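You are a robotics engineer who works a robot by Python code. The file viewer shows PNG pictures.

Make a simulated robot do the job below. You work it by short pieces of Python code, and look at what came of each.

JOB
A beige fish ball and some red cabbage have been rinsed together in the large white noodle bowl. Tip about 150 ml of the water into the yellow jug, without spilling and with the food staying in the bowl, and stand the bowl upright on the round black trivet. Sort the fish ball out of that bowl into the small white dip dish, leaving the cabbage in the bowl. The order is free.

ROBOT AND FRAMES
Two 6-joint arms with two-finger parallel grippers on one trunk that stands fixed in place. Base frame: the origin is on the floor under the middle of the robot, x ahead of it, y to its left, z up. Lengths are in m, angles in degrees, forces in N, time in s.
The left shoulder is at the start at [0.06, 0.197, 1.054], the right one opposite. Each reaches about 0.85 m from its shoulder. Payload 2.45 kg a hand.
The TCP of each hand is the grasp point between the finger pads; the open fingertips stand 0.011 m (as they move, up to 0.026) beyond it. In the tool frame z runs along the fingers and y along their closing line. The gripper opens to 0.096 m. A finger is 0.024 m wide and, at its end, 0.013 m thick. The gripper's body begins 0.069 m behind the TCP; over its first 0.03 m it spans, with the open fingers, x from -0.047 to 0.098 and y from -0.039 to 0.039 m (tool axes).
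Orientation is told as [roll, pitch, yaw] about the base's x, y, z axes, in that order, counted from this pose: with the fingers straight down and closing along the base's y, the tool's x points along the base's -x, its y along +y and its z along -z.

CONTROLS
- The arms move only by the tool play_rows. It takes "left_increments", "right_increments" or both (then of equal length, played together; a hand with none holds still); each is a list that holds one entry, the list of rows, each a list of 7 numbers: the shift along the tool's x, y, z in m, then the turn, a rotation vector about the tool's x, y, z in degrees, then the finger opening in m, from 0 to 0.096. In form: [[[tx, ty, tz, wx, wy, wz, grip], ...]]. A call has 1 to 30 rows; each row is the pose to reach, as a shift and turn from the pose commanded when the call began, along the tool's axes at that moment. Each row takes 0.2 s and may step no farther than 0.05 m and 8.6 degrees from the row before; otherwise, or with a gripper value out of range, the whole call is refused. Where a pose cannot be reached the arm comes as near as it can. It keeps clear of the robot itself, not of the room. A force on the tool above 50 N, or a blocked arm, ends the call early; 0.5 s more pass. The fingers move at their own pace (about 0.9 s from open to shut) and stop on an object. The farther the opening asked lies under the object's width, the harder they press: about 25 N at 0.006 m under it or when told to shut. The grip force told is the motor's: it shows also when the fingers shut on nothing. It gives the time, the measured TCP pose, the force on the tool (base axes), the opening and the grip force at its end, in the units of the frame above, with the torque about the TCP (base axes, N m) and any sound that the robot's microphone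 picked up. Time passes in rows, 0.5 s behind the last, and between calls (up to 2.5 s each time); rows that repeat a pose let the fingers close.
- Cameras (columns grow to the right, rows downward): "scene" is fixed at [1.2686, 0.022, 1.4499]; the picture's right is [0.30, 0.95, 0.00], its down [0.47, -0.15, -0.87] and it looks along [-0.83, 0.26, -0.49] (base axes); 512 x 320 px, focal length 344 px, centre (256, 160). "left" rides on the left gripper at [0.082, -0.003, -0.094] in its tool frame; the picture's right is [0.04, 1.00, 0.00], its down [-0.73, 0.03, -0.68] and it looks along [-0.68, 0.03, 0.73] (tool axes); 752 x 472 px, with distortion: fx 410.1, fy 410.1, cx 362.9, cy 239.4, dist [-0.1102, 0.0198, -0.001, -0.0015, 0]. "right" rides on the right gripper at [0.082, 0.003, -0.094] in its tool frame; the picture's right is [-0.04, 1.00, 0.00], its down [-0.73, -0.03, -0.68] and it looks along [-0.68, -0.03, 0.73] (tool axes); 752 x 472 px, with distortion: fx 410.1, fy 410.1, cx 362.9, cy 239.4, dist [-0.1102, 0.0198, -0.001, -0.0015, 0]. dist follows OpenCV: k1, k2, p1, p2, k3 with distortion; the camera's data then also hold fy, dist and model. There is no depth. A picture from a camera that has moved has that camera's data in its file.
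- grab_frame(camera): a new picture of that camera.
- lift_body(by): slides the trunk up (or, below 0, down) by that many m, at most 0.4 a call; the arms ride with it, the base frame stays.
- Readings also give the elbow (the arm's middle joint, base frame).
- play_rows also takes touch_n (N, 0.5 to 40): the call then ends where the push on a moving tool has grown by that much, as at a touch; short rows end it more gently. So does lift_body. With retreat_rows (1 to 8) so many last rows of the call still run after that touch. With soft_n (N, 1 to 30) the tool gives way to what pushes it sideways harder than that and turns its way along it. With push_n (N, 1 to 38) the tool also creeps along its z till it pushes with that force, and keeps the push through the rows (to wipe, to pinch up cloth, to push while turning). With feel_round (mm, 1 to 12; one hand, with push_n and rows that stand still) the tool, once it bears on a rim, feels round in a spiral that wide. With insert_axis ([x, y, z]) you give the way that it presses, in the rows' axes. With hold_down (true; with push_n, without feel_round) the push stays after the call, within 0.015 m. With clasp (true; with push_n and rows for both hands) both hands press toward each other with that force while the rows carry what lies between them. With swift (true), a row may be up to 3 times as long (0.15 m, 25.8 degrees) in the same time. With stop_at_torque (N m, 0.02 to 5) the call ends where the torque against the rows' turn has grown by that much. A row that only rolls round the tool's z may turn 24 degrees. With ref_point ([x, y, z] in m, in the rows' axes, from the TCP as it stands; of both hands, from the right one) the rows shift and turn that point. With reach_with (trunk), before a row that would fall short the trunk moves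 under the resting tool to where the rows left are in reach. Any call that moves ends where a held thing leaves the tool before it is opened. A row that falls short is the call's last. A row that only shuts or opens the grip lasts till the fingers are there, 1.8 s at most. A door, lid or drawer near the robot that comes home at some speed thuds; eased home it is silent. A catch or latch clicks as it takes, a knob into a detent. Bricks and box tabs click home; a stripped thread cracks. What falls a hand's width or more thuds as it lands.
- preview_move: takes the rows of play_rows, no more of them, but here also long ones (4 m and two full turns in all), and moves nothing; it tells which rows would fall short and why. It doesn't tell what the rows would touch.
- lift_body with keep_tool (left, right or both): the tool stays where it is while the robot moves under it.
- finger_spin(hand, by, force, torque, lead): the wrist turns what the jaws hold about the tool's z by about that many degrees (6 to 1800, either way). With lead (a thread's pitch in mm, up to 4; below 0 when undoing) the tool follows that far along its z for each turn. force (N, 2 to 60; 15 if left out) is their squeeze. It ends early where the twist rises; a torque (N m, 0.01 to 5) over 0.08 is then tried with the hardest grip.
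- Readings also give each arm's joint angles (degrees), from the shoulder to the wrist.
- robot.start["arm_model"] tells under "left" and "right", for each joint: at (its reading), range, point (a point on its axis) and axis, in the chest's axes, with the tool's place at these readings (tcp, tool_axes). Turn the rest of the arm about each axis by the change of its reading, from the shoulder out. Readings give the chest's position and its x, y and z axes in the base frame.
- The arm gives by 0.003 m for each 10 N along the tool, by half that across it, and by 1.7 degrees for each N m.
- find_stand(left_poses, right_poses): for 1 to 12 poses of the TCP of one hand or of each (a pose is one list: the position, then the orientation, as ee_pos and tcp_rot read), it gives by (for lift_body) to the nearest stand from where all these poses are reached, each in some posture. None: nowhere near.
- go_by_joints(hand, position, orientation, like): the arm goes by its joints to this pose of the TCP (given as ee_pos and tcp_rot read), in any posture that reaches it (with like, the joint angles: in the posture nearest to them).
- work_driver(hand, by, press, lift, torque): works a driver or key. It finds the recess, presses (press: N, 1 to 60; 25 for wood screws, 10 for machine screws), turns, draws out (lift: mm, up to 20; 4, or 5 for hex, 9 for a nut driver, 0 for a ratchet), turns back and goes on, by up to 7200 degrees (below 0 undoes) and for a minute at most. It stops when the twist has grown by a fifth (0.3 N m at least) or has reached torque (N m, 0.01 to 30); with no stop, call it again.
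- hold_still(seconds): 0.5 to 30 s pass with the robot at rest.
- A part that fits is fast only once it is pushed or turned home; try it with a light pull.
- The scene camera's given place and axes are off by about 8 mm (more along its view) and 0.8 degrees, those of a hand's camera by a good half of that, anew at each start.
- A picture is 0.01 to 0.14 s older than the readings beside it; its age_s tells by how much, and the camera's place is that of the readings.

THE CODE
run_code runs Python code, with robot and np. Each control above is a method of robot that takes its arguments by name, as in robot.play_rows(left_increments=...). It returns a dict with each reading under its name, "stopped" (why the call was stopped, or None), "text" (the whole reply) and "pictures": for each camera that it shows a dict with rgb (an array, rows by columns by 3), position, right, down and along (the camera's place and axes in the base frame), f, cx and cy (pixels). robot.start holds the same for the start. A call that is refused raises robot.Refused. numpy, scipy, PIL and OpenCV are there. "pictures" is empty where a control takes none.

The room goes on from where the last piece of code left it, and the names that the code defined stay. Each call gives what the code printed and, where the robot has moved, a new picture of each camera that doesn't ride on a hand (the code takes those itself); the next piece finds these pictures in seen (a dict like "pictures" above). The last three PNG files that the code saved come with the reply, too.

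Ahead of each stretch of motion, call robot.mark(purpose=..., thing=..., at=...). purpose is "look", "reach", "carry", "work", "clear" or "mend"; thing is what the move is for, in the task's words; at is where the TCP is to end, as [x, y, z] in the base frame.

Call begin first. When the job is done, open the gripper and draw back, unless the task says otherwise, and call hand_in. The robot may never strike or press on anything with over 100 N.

Request:
begin()

```text
The code runs in /workdir/runs/start0.
clock: 0.0
left_ee_pos: [0.3205, 0.3549, 1.2929]
left_tcp_rot: [0.0, 0.0, 0.0]
left_ft_force: [0.4, 0.5, 0.1]
left_moment: [0.0, -0.01, 0.0]
left_opening: 0.0961
left_finger_force: 0.0
left_joint angles: [-2.4, -3.3, 0.0, 68.6, -22.0, 113.8, -6.7]
left_elbow: [0.0759, 0.3108, 1.3682]
right_ee_pos: [0.3647, 0.0692, 1.2308]
right_tcp_rot: [0.0, -0.1, -0.1]
right_ft_force: [-0.6, -0.4, -0.2]
right_moment: [-0.02, 0.0, -0.01]
right_opening: 0.096
right_finger_force: 0.0
right_joint angles: [-51.9, 31.7, 0.0, 61.8, -12.5, 102.3, 50.9]
right_elbow: [0.1857, -0.1395, 1.3605]
trunk travel left (down, up): [-0.529, 0.061]
chest position: [0.0017, 0.0009, 1.0531]
chest axes: [[1.0, 0.0004, -0.0004], [-0.0004, 1.0, 0.0], [0.0004, 0.0, 1.0]]
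at 0 s; pictures: scene
```

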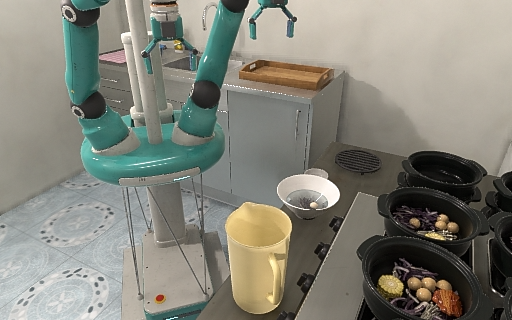

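```python
from PIL import Image
import cv2, json
print(robot.start.keys())
print(robot.start['text'])
print(json.dumps(robot.start['arm_model'], default=lambda a: np.array(a).tolist()))
P0={}
for c in ['scene','left','right']:
    r=robot.grab_frame(camera=c)
    p=r['pictures'][c]; P0[c]=p
    print(c,{k:v for k,v in p.items() if k!='rgb'})
    im=Image.fromarray(p['rgb'])
    if c=='scene': im=im.resize((1536,960),Image.LANCZOS)
    else: im=im.resize((1504,944),Image.LANCZOS)
    im.save(c+'0.png')
```

```text
dict_keys(['stopped', 'text', 'clock', 'left_ee_pos', 'left_tcp_rot', 'left_ft_force', 'left_moment', 'left_opening', 'left_finger_force', 'left_joint angles', 'left_elbow', 'right_ee_pos', 'right_tcp_rot', 'right_ft_force', 'right_moment', 'right_opening', 'right_finger_force', 'right_joint angles', 'right_elbow', 'trunk travel left (down, up)', 'chest position', 'chest axes', 'pictures', 'arm_model'])
clock: 0.0
left_ee_pos: [0.3205, 0.3549, 1.2929]
left_tcp_rot: [0.0, 0.0, 0.0]
left_ft_force: [0.4, 0.5, 0.1]
left_moment: [0.0, -0.01, 0.0]
left_opening: 0.0961
left_finger_force: 0.0
left_joint angles: [-2.4, -3.3, 0.0, 68.6, -22.0, 113.8, -6.7]
left_elbow: [0.0759, 0.3108, 1.3682]
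right_ee_pos: [0.3647, 0.0692, 1.2308]
right_tcp_rot: [0.0, -0.1, -0.1]
right_ft_force: [-0.6, -0.4, -0.2]
right_moment: [-0.02, 0.0, -0.01]
right_opening: 0.096
right_finger_force: 0.0
right_joint angles: [-51.9, 31.7, 0.0, 61.8, -12.5, 102.3, 50.9]
right_elbow: [0.1857, -0.1395, 1.3605]
trunk travel left (down, up): [-0.529, 0.061]
chest position: [0.0017, 0.0009, 1.0531]
chest axes: [[1.0, 0.0004, -0.0004], [-0.0004, 1.0, 0.0], [0.0004, 0.0, 1.0]]
{"left": {"at": [-2.44, -3.3, 0.0, 68.65, -21.99, 113.84, -6.66], "range": [[-129.0, 129.0], [-84.0, 118.0], [0.0, 0.0], [2.0, 147.0], [-164.0, 164.0], [-115.0, 115.0], [-172.0, 172.0]], "point": [[0.0597, 0.1429, -0.147], [0.0596, 0.1972, 0.0015], [0.0538, 0.2318, 0.0956], [0.0756, 0.3118, 0.3177], [0.1437, 0.3332, 0.3847], [0.3198, 0.3539, 0.4634], [0.3199, 0.3539, 0.3934]], "axis": [[-0.0004, 0.3429, 0.9394], [0.0426, 0.9385, -0.3425], [0.0, 0.0, 0.0], [0.0426, 0.9385, -0.3425], [-0.9079, -0.1067, -0.4054], [-0.1166, 0.9932, -0.0003], [-0.0015, 0.0002, 1.0]], "slides": [false, false, false, false, false, false, false], "tcp": [0.3201, 0.3539, 0.2418], "tool_axes": [[-1.0, -0.0007, -0.0015], [-0.0007, 1.0, -0.0002], [0.0015, -0.0002, -1.0]]}, "right": {"at": [-51.92, 31.7, 0.0, 61.76, -12.49, 102.27, 50.93], "range": [[-129.0, 129.0], [-84.0, 118.0], [0.0, 0.0], [2.0, 147.0], [-164.0, 164.0], [-115.0, 115.0], [-172.0, 172.0]], "point": [[0.0597, -0.143, -0.147], [0.0596, -0.1972, 0.0015], [0.0921, -0.1875, 0.096], [0.1866, -0.1361, 0.3073], [0.2441, -0.0774, 0.3605], [0.3635, 0.0698, 0.4018], [0.3635, 0.0698, 0.3318]], "axis": [[0.0004, 0.3429, -0.9394], [-0.7873, 0.5793, 0.2112], [0.0, 0.0, 0.0], [-0.7873, 0.5793, 0.2112], [0.6155, 0.7588, 0.213], [-0.7766, 0.63, -0.0001], [0.0003, 0.0002, -1.0]], "slides": [false, false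, false, false, false, false, false], "tcp": [0.3635, 0.0698, 0.1802], "tool_axes": [[-1.0, -0.0004, -0.0003], [-0.0004, 1.0, 0.0002], [0.0003, 0.0002, -1.0]]}}
scene {'position': array([1.2686, 0.022 , 1.4499]), 'right': array([0.2973, 0.9548, 0.    ]), 'down': array([ 0.4704, -0.1465, -0.8702]), 'along': array([-0.8309,  0.2588, -0.4927]), 'f': 344.0, 'cx': 256.0, 'cy': 160.0, 'age_s': 0.107}
left {'position': array([0.2382, 0.3512, 1.3866]), 'right': array([-4.100e-02,  9.992e-01,  4.000e-04]), 'down': array([0.734 , 0.0298, 0.6785]), 'along': array([ 0.6779,  0.0281, -0.7346]), 'f': 410.1, 'cx': 362.9, 'cy': 239.4, 'fy': 410.1, 'dist': array([-0.1102,  0.0198, -0.001 , -0.0015,  0.    ]), 'model': 'radial', 'age_s': 0.107}
right {'position': array([0.2825, 0.0736, 1.3246]), 'right': array([3.850e-02, 9.992e-01, 4.000e-04]), 'down': array([ 0.7335, -0.0286,  0.6791]), 'along': array([ 0.6785, -0.0258, -0.734 ]), 'f': 410.1, 'cx': 362.9, 'cy': 239.4, 'fy': 410.1, 'dist': array([-0.1102,  0.0198, -0.001 , -0.0015,  0.    ]), 'model': 'radial', 'age_s': 0.132}
at 0 s; pictures: scene0.png, left0.png, right0.png
```

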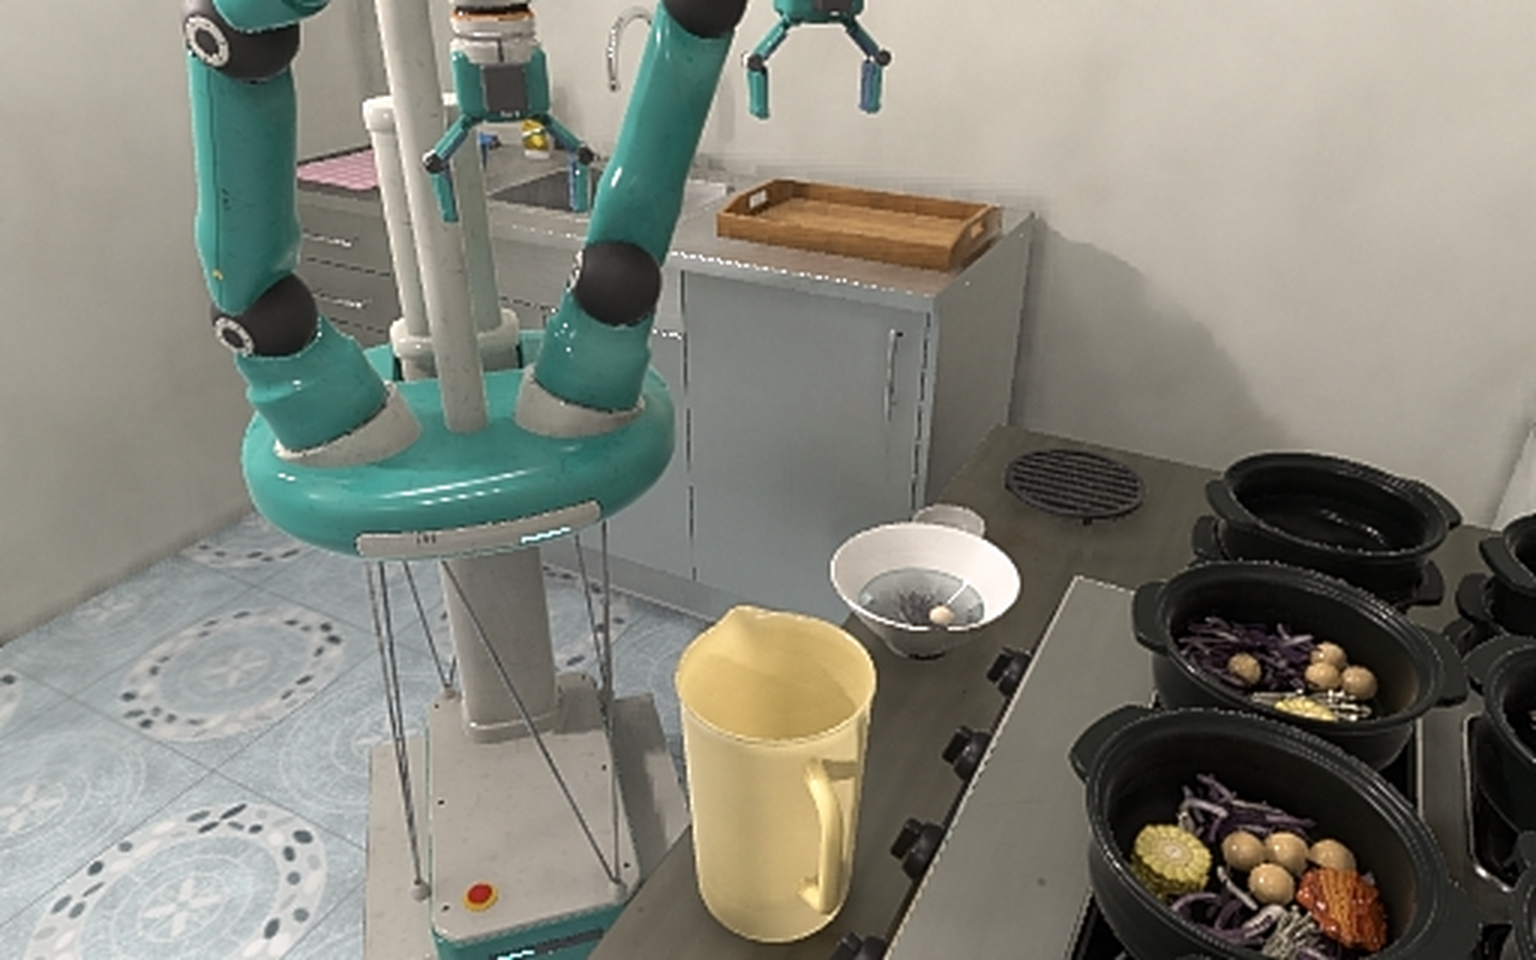

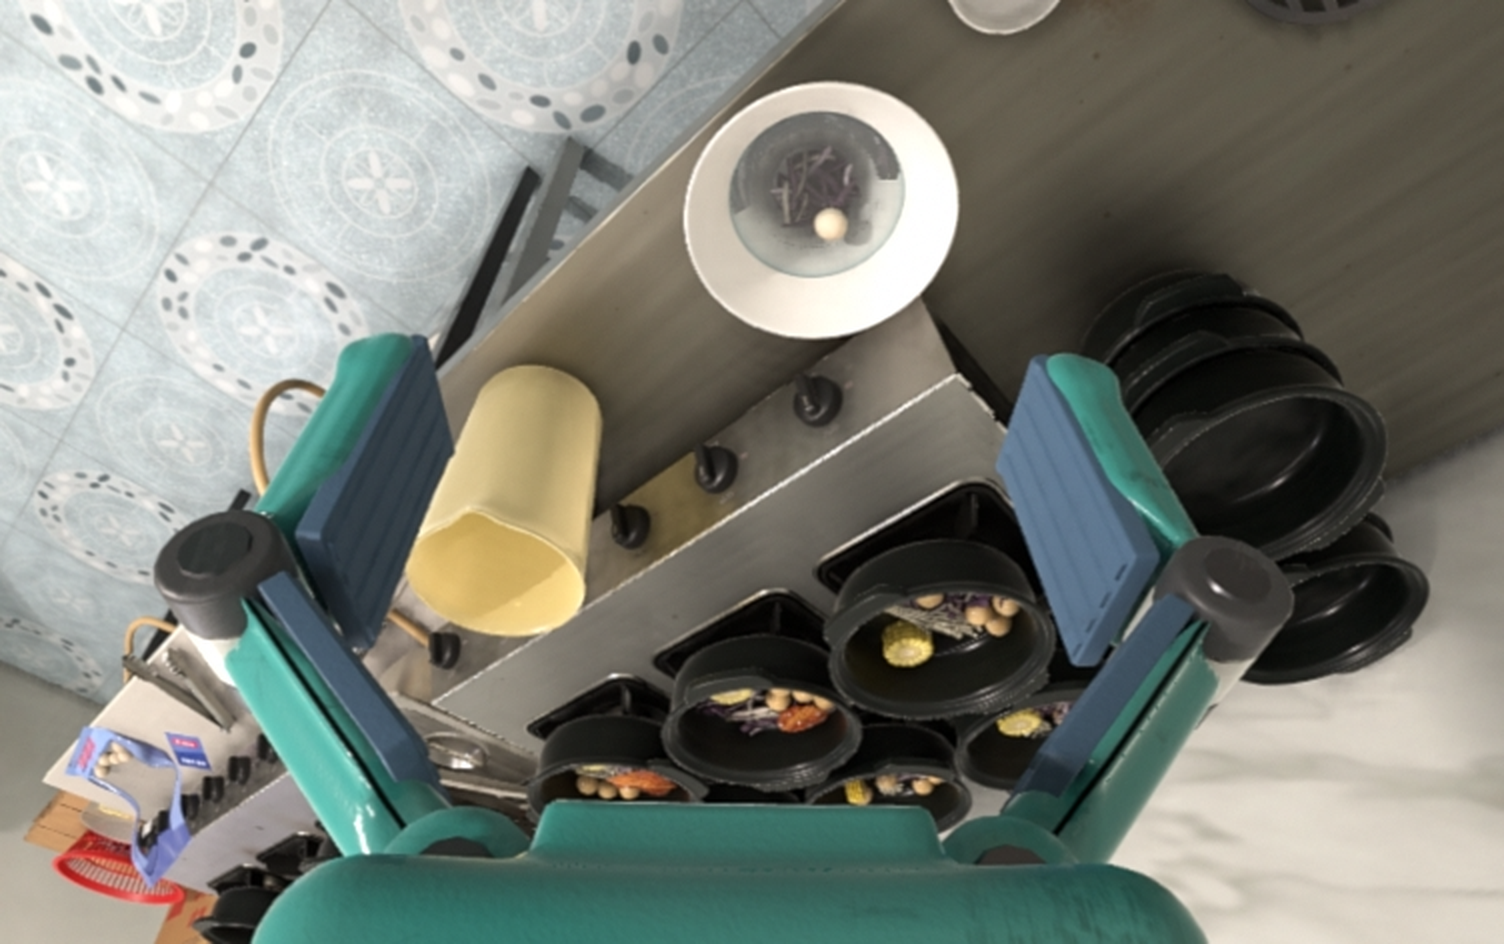

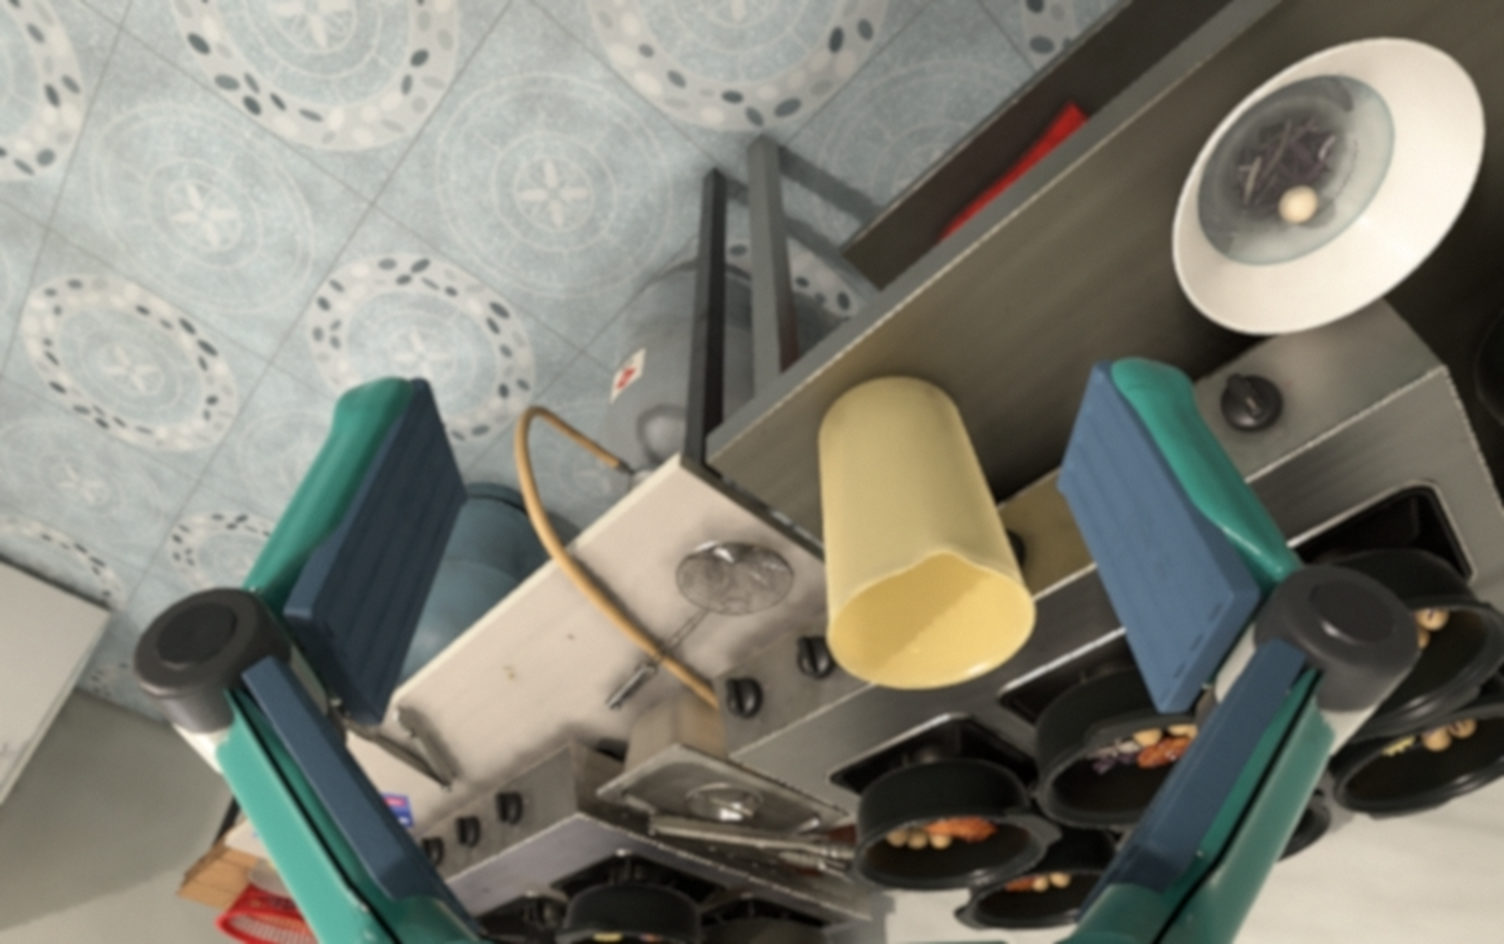

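```python
from scipy.spatial.transform import Rotation as Rot
from scipy.optimize import least_squares
from PIL import ImageDraw
np.set_printoptions(precision=4,suppress=True,linewidth=160)
def Kd(p):
    K=np.array([[p['f'],0,p['cx']],[0,p.get('fy',p['f']),p['cy']],[0,0,1.]])
    return K,np.array(p.get('dist',np.zeros(5)),float)
def Rc(p): return np.array([p['right'],p['down'],p['along']],float)
def ray(p,uv):
    K,d=Kd(p); uv=np.array(uv,float).reshape(-1,1,2)
    n=cv2.undistortPointsIter(uv,K,d,None,None,(3,100,1e-9)).reshape(-1,2) if hasattr(cv2,'undistortPointsIter') else cv2.undistortPoints(uv,K,d).reshape(-1,2)
    v=np.c_[n,np.ones(len(n))]@Rc(p)
    return v/np.linalg.norm(v,axis=1,keepdims=True)
def proj(p,X):
    K,d=Kd(p); X=np.array(X,float).reshape(-1,3)
    c=(X-p['position'])@Rc(p).T
    return cv2.projectPoints(c,np.zeros(3),np.zeros(3),K,d)[0].reshape(-1,2)
def onz(p,uv,z):
    v=ray(p,uv); t=(z-p['position'][2])/v[:,2]
    return p['position']+v*t[:,None]
def tri(obs):
    A=np.zeros((3,3));b=np.zeros(3)
    for p,uv in obs:
        v=ray(p,uv)[0]; M=np.eye(3)-np.outer(v,v); A+=M; b+=M@p['position']
    X=np.linalg.solve(A,b)
    return X,[ (proj(p,X)[0]-uv).round(1) for p,uv in obs]
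def crop(p,box,s,name,pts=None,grid=10,gamma=1.0):
    x0,y0,x1,y1=box
    a=p['rgb']
    if gamma!=1: a=(255*(a/255.)**gamma).astype(np.uint8)
    im=Image.fromarray(a).crop(box).resize(((x1-x0)*s,(y1-y0)*s),Image.BICUBIC)
    d=ImageDraw.Draw(im)
    if grid:
        for x in range((x0//grid+1)*grid,x1,grid):
            X=(x-x0+.5)*s; d.line([X,0,X,8],fill=(255,0,0)); d.text((X-8,9),str(x),fill=(255,0,0))
        for y in range((y0//grid+1)*grid,y1,grid):
            Y=(y-y0+.5)*s; d.line([0,Y,8,Y],fill=(255,0,0)); d.text((10,Y-5),str(y),fill=(255,0,0))
    if pts is not None:
        for u,v in pts:
            X=(u-x0+.5)*s;Y=(v-y0+.5)*s
            d.ellipse([X-1.5,Y-1.5,X+1.5,Y+1.5],fill=(255,0,0))
    im.save(name); return im
crop(P0['scene'],(260,140,390,230),11,'a.png')
crop(P0['left'],(325,0,545,180),6,'b.png')
crop(P0['right'],(572,5,752,180),6,'c.png')
print(tri([(P0['scene'],(313.4,204.6)),(P0['left'],(414.5,111.5)),(P0['right'],(648.5,101.5))]))
print(tri([(P0['left'],(414.5,111.5)),(P0['right'],(648.5,101.5))]))
```

```text
(array([0.5085, 0.4441, 0.8156]), [array([ 0.4, -1.3]), array([2.9, 3.2]), array([-5.8, -3.3])])
(array([0.4979, 0.436 , 0.8385]), [array([-0.1,  3.2]), array([ 0.4, -3.6])])
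at 0 s; pictures: a.png, b.png, c.png
```

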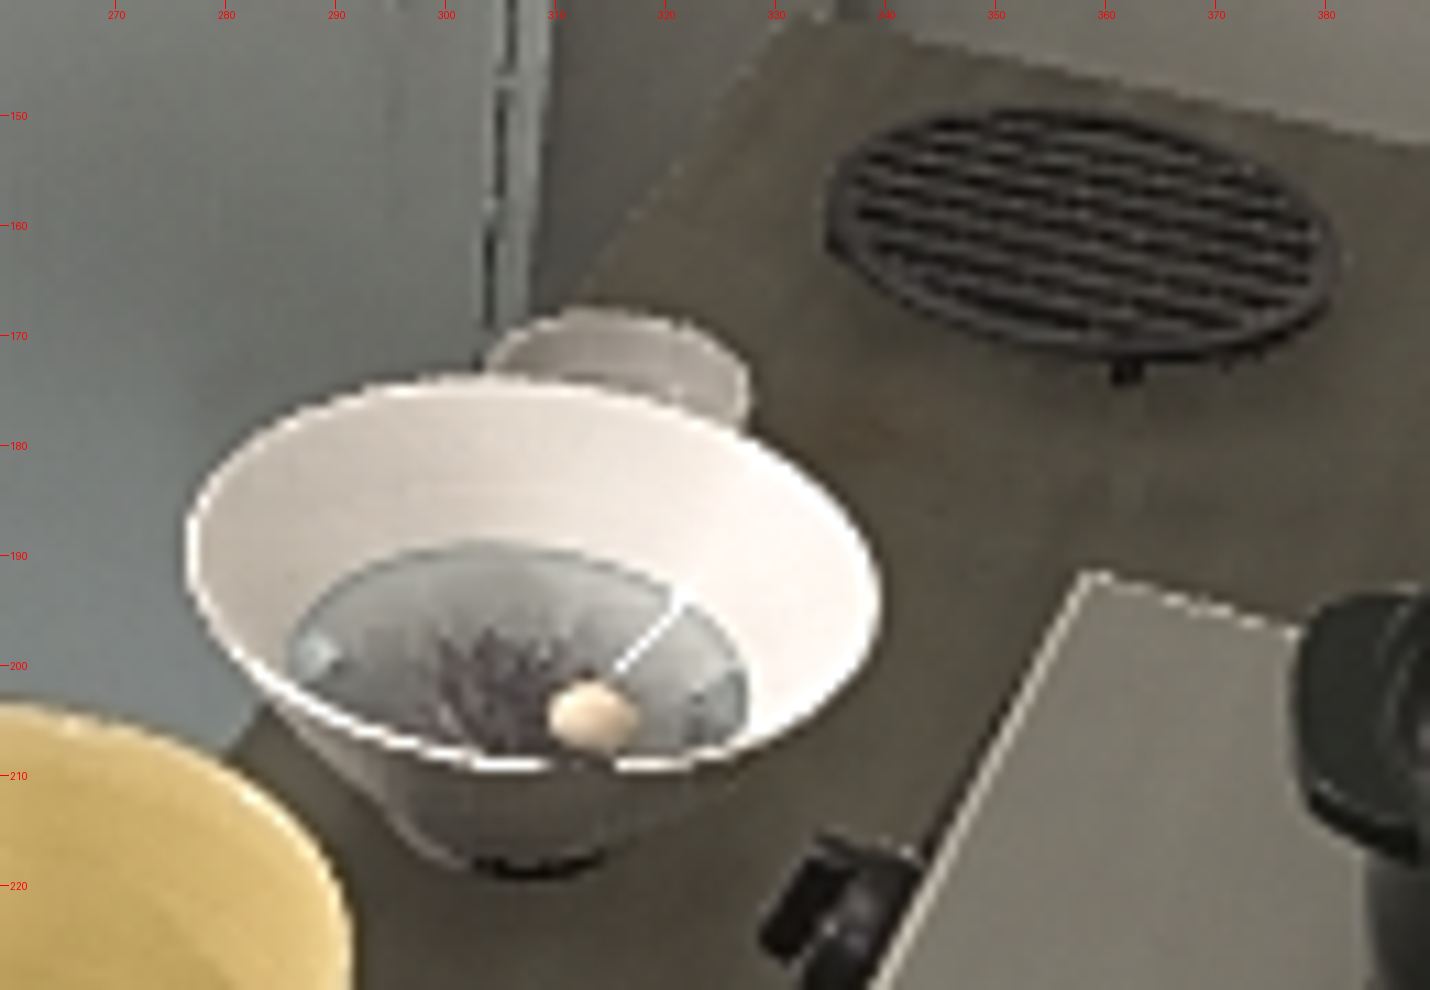

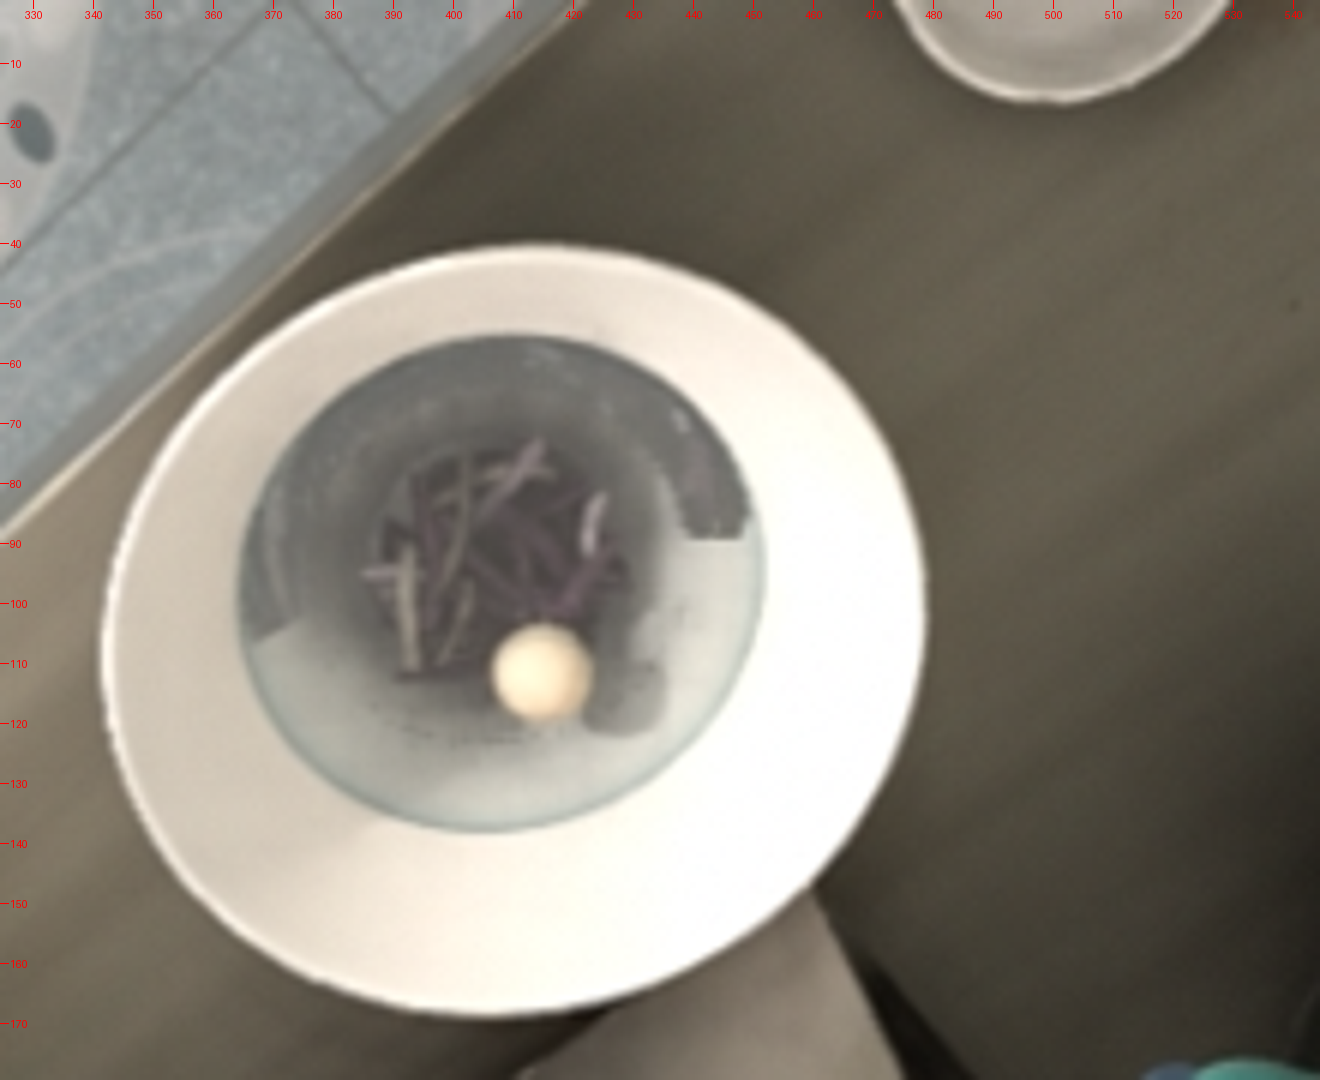

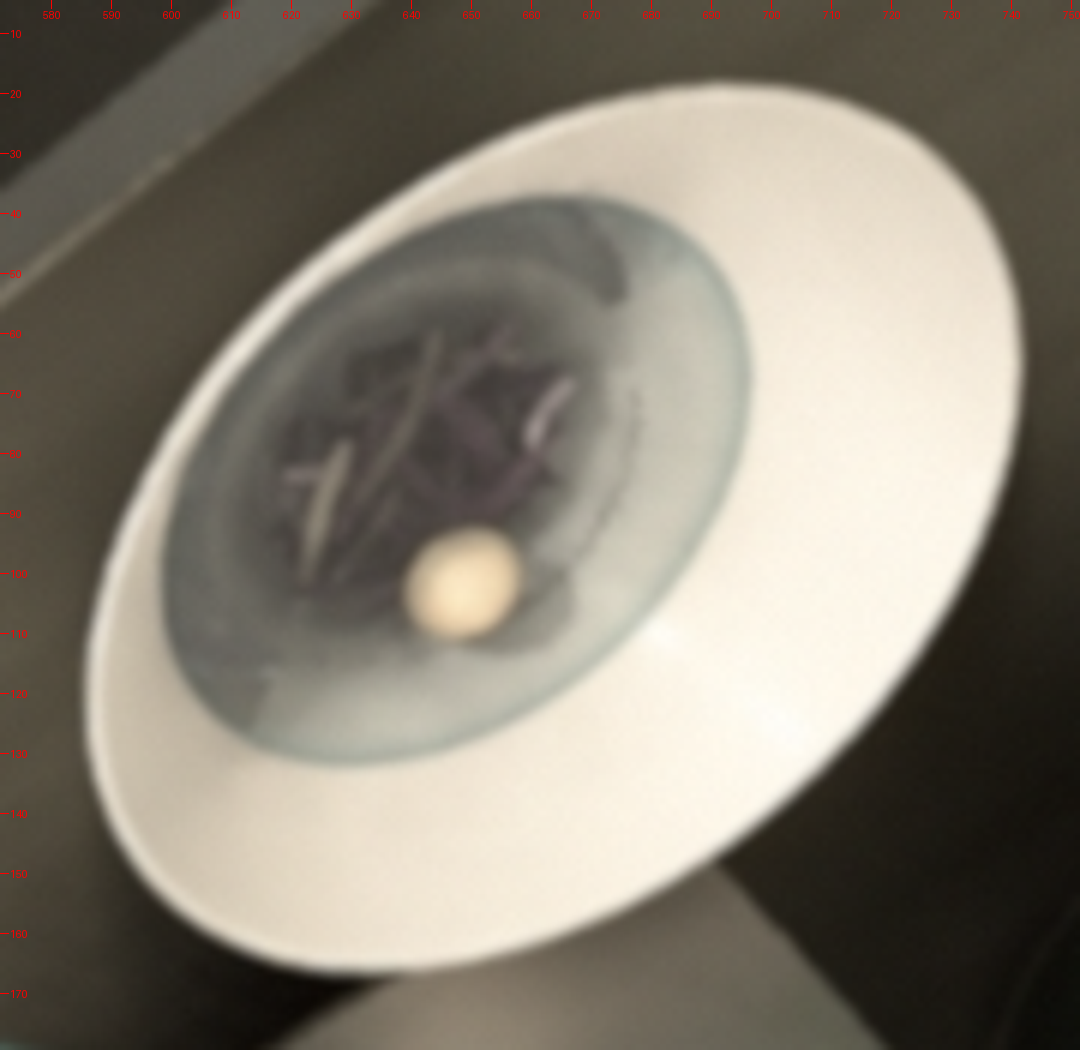

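```python
crop(P0['scene'],(210,185,370,320),8,'a.png')
crop(P0['left'],(160,150,520,370),4,'b.png',grid=20)
crop(P0['right'],(330,160,752,400),3,'c.png',grid=20)
```

```text
at 0 s; pictures: a.png, b.png, c.png
```

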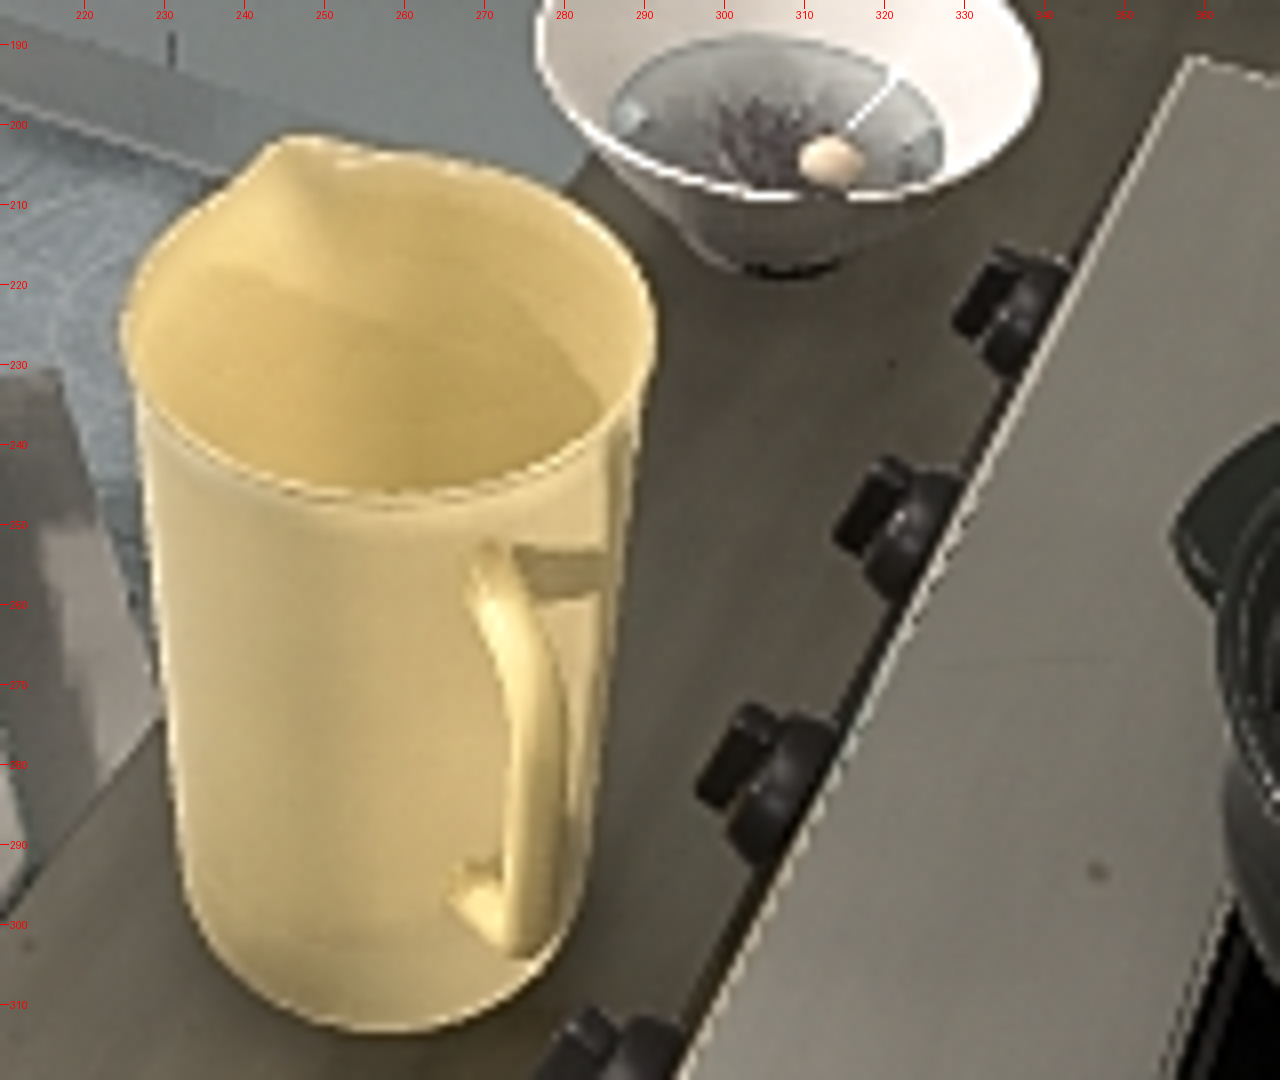

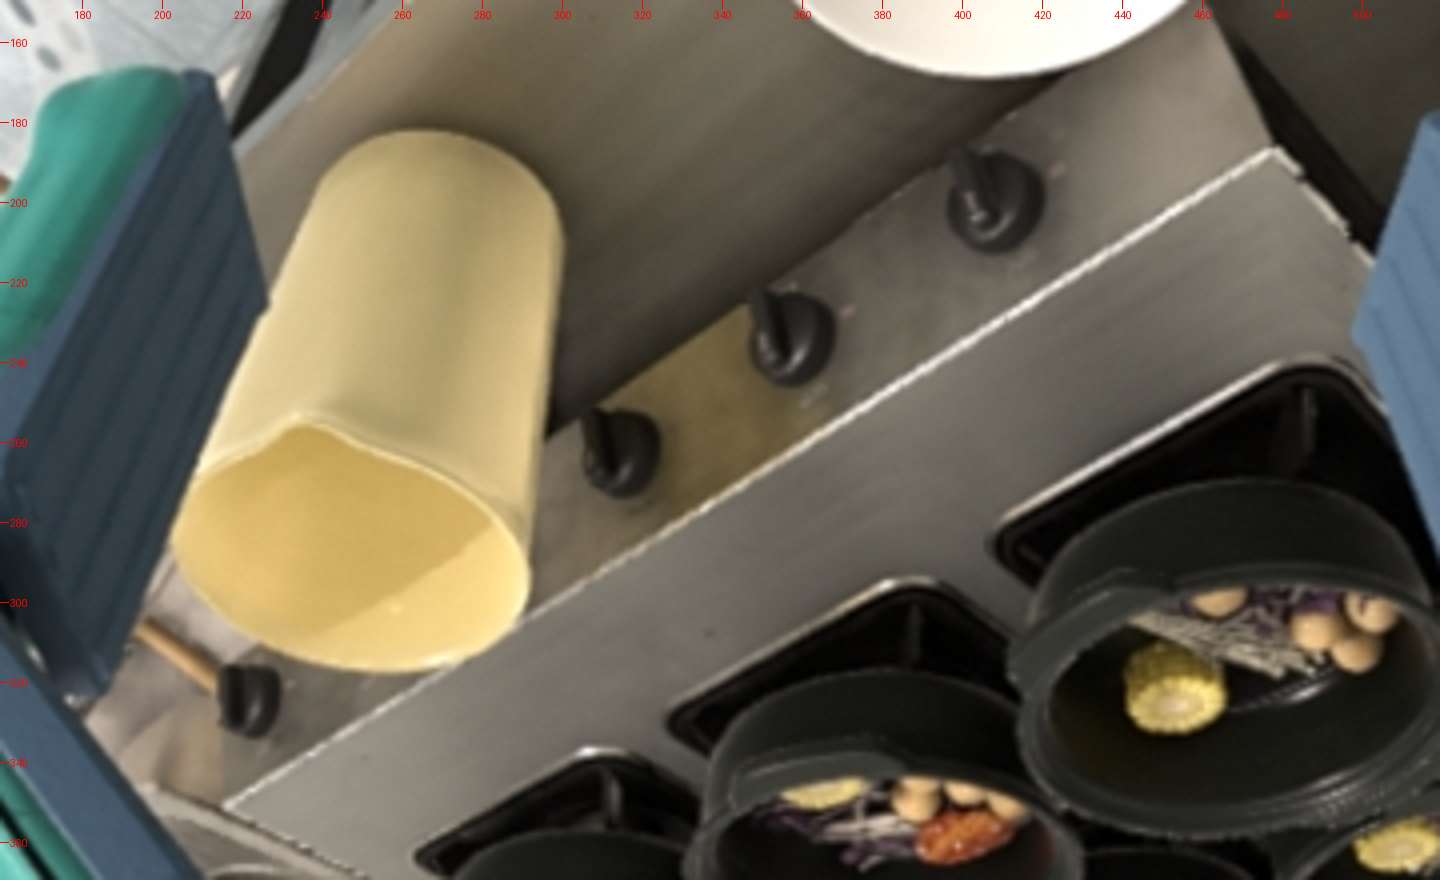

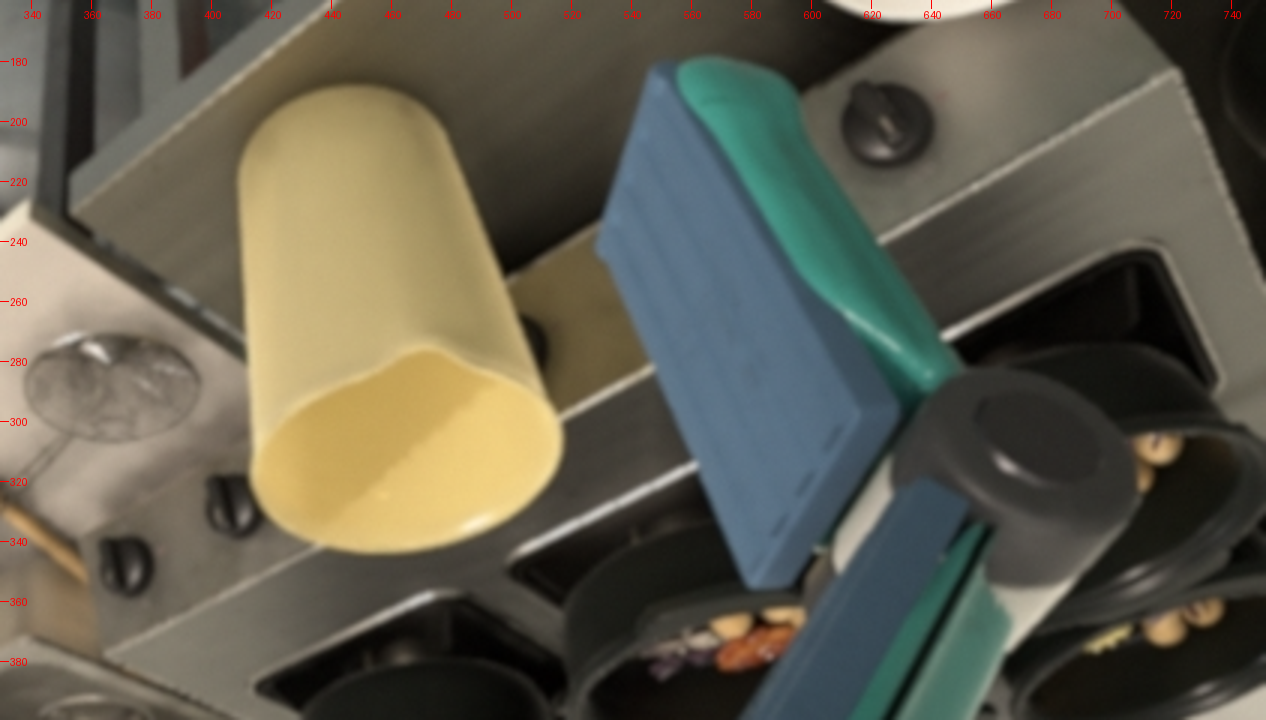

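```python
from scipy.ndimage import map_coordinates, gaussian_filter
def fromcrop(box,s,pts): return np.array(pts,float)/s+np.array(box[:2])-.5
def ell_edges(p,pts,n=80,w=2.5,sign=-1,keep=None,ch=None):
    e=cv2.fitEllipse(np.array(pts,np.float32))
    (cx,cy),(A,B),ang=e; a=np.radians(ang)
    t=np.linspace(0,2*np.pi,n,endpoint=False)
    R2=np.array([[np.cos(a),-np.sin(a)],[np.sin(a),np.cos(a)]])
    q=np.c_[A/2*np.cos(t),B/2*np.sin(t)]@R2.T+[cx,cy]
    nn=np.c_[B*np.cos(t),A*np.sin(t)]@R2.T; nn/=np.linalg.norm(nn,axis=1,keepdims=True)
    return refine(p,q,nn,w,sign,keep,ch)
def refine(p,q,nn,w=2.5,sign=-1,keep=None,ch=None):
    g=p['rgb'].astype(float)@np.array(ch if ch is not None else [.33,.34,.33])
    out=[];s=np.arange(-w,w+.01,.1)
    H,W=g.shape
    for a,b in zip(q,nn):
        if not(2<a[0]<W-3 and 2<a[1]<H-3): continue
        if keep and not keep(a): continue
        def f(o): 
            x=a+(s+o)[:,None]*b; return map_coordinates(g,[x[:,1],x[:,0]],order=1,mode='nearest')
        d=(f(.7)-f(-.7))
        d=np.abs(d) if sign==0 else sign*d
        i=d.argmax()
        if 0<i<len(s)-1 and d[i]>6:
            m=(d>0.8*d[i])&(abs(s-s[i])<1.2)
            out.append(a+(s[m]*(d[m]-.8*d[i])).sum()/(d[m]-.8*d[i]).sum()*b)
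    return np.array(out)
S,L,Rr=P0['scene'],P0['left'],P0['right']
bS=(260,140);bL=(325,0);bR=(572,5)
E={}
E['rim','scene']=ell_edges(S,fromcrop(bS,11,[(186,545),(300,405),(470,373),(740,432),(881,600),(780,733),(560,772),(300,712)]),w=1.5,keep=lambda a: not(302<a[0]<329 and a[1]<185))
E['rim','left']=ell_edges(L,fromcrop(bL,6,[(101,650),(540,243),(927,600),(490,1018),(250,350),(815,885),(800,335),(200,900)]))
E['rim','right']=ell_edges(Rr,fromcrop(bR,6,[(84,700),(730,80),(1023,360),(370,974),(720,860),(330,245),(150,890),(950,170)]))
E['water','scene']=ell_edges(S,fromcrop(bS,11,[(287,660),(350,575),(480,540),(660,575),(748,700),(720,750),(330,730),(520,800)]),w=1.5,sign=1,keep=lambda a:a[1]<198+ (a[0]-286)*0.17)
E['water','left']=ell_edges(L,fromcrop(bL,6,[(237,600),(520,333),(766,570),(485,833),(320,405),(690,750),(690,390),(310,760)]),sign=1)
E['water','right']=ell_edges(Rr,fromcrop(bR,6,[(161,570),(560,193),(752,380),(350,767),(620,645),(300,295),(210,715),(700,245)]),sign=1)
E['jug','scene']=ell_edges(S,fromcrop((210,185),8,[(121,335),(170,222),(450,158),(600,222),(657,330),(570,462),(390,502),(190,445)]),w=1.5,keep=lambda a:(a[1]<231 and not(235<a[0]<260)),ch=[1,0,-.5])
E['jug','scene']=np.r_[E['jug','scene'],fromcrop((210,185),8,[(390,503),(300,493),(500,487),(570,457),(190,443)])]
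E['jug','left']=ell_edges(L,fromcrop((160,150),4,[(171,535),(200,470),(440,474),(530,580),(480,655),(385,673),(250,635)]),w=2,keep=lambda a:a[1]>283+(a[0]-203)*.13)
E['jug','left']=np.r_[E['jug','left'],fromcrop((160,150),4,[(440,474),(490,508),(205,467)])]
E['jug','right']=ell_edges(Rr,fromcrop((330,160),3,[(250,475),(290,405),(510,378),(563,440),(500,523),(385,553),(290,533)]),w=2,keep=lambda a:a[1]>317-(a[0]-413)*.13)
E['dish','left']=ell_edges(L,fromcrop(bL,6,[(895,0),(950,75),(1045,104),(1150,78),(1230,5),(1250,-100),(1080,-220),(900,-100)]),w=3,n=120)
E['dish','scene']=ell_edges(S,fromcrop(bS,11,[(486,368),(530,325),(610,309),(700,330),(751,395),(735,435),(620,455),(520,425)]),w=1.5,keep=lambda a:a[1]<172+(a[0]-304)*.2,n=50)
E['triv','scene']=fromcrop(bS,11,[(825,200),(870,140),(950,113),(1050,104),(1150,115),(1250,152),(1320,210),(1338,260),(1300,312),(1230,340),(1130,348),(1020,335),(920,298),(850,250)])
for k,v in E.items(): print(k,len(v))
for uv in [(190,91),(28,92),(130,162),(90,219)]: print('L',uv,onz(L,uv,0))
for uv in [(276,96),(101,108),(159,10),(65,185),(210,177)]: print('R',uv,onz(Rr,uv,0))
for uv in [(77,223),(61,302)]: print('S',uv,onz(S,uv,0))
crop(L,(0,40,240,240),5,'a.png',grid=20)
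crop(Rr,(40,0,320,220),5,'b.png',grid=20)
crop(S,(130,0,310,90),8,'c.png')
```

```text
('rim', 'scene') 65
('rim', 'left') 80
('rim', 'right') 80
('water', 'scene') 42
('water', 'left') 80
('water', 'right') 80
('jug', 'scene') 41
('jug', 'left') 38
('jug', 'right') 42
('dish', 'left') 42
('dish', 'scene') 25
('triv', 'scene') 14
L (190, 91) [[ 0.8298 -0.2349  0.    ]]
L (28, 92) [[ 0.8308 -0.8573  0.    ]]
L (130, 162) [[ 1.1307 -0.5544  0.    ]]
L (90, 219) [[ 1.4422 -0.856   0.    ]]
R (276, 96) [[ 0.8384 -0.2397  0.    ]]
R (101, 108) [[ 0.8387 -0.874   0.    ]]
R (159, 10) [[ 0.5419 -0.5503  0.    ]]
R (65, 185) [[ 1.1546 -1.1894  0.    ]]
R (210, 177) [[ 1.1516 -0.5577  0.    ]]
S (77, 223) [[-0.7314 -0.5669  0.    ]]
S (61, 302) [[-0.1019 -0.5616  0.    ]]
at 0 s; pictures: a.png, b.png, c.png
```

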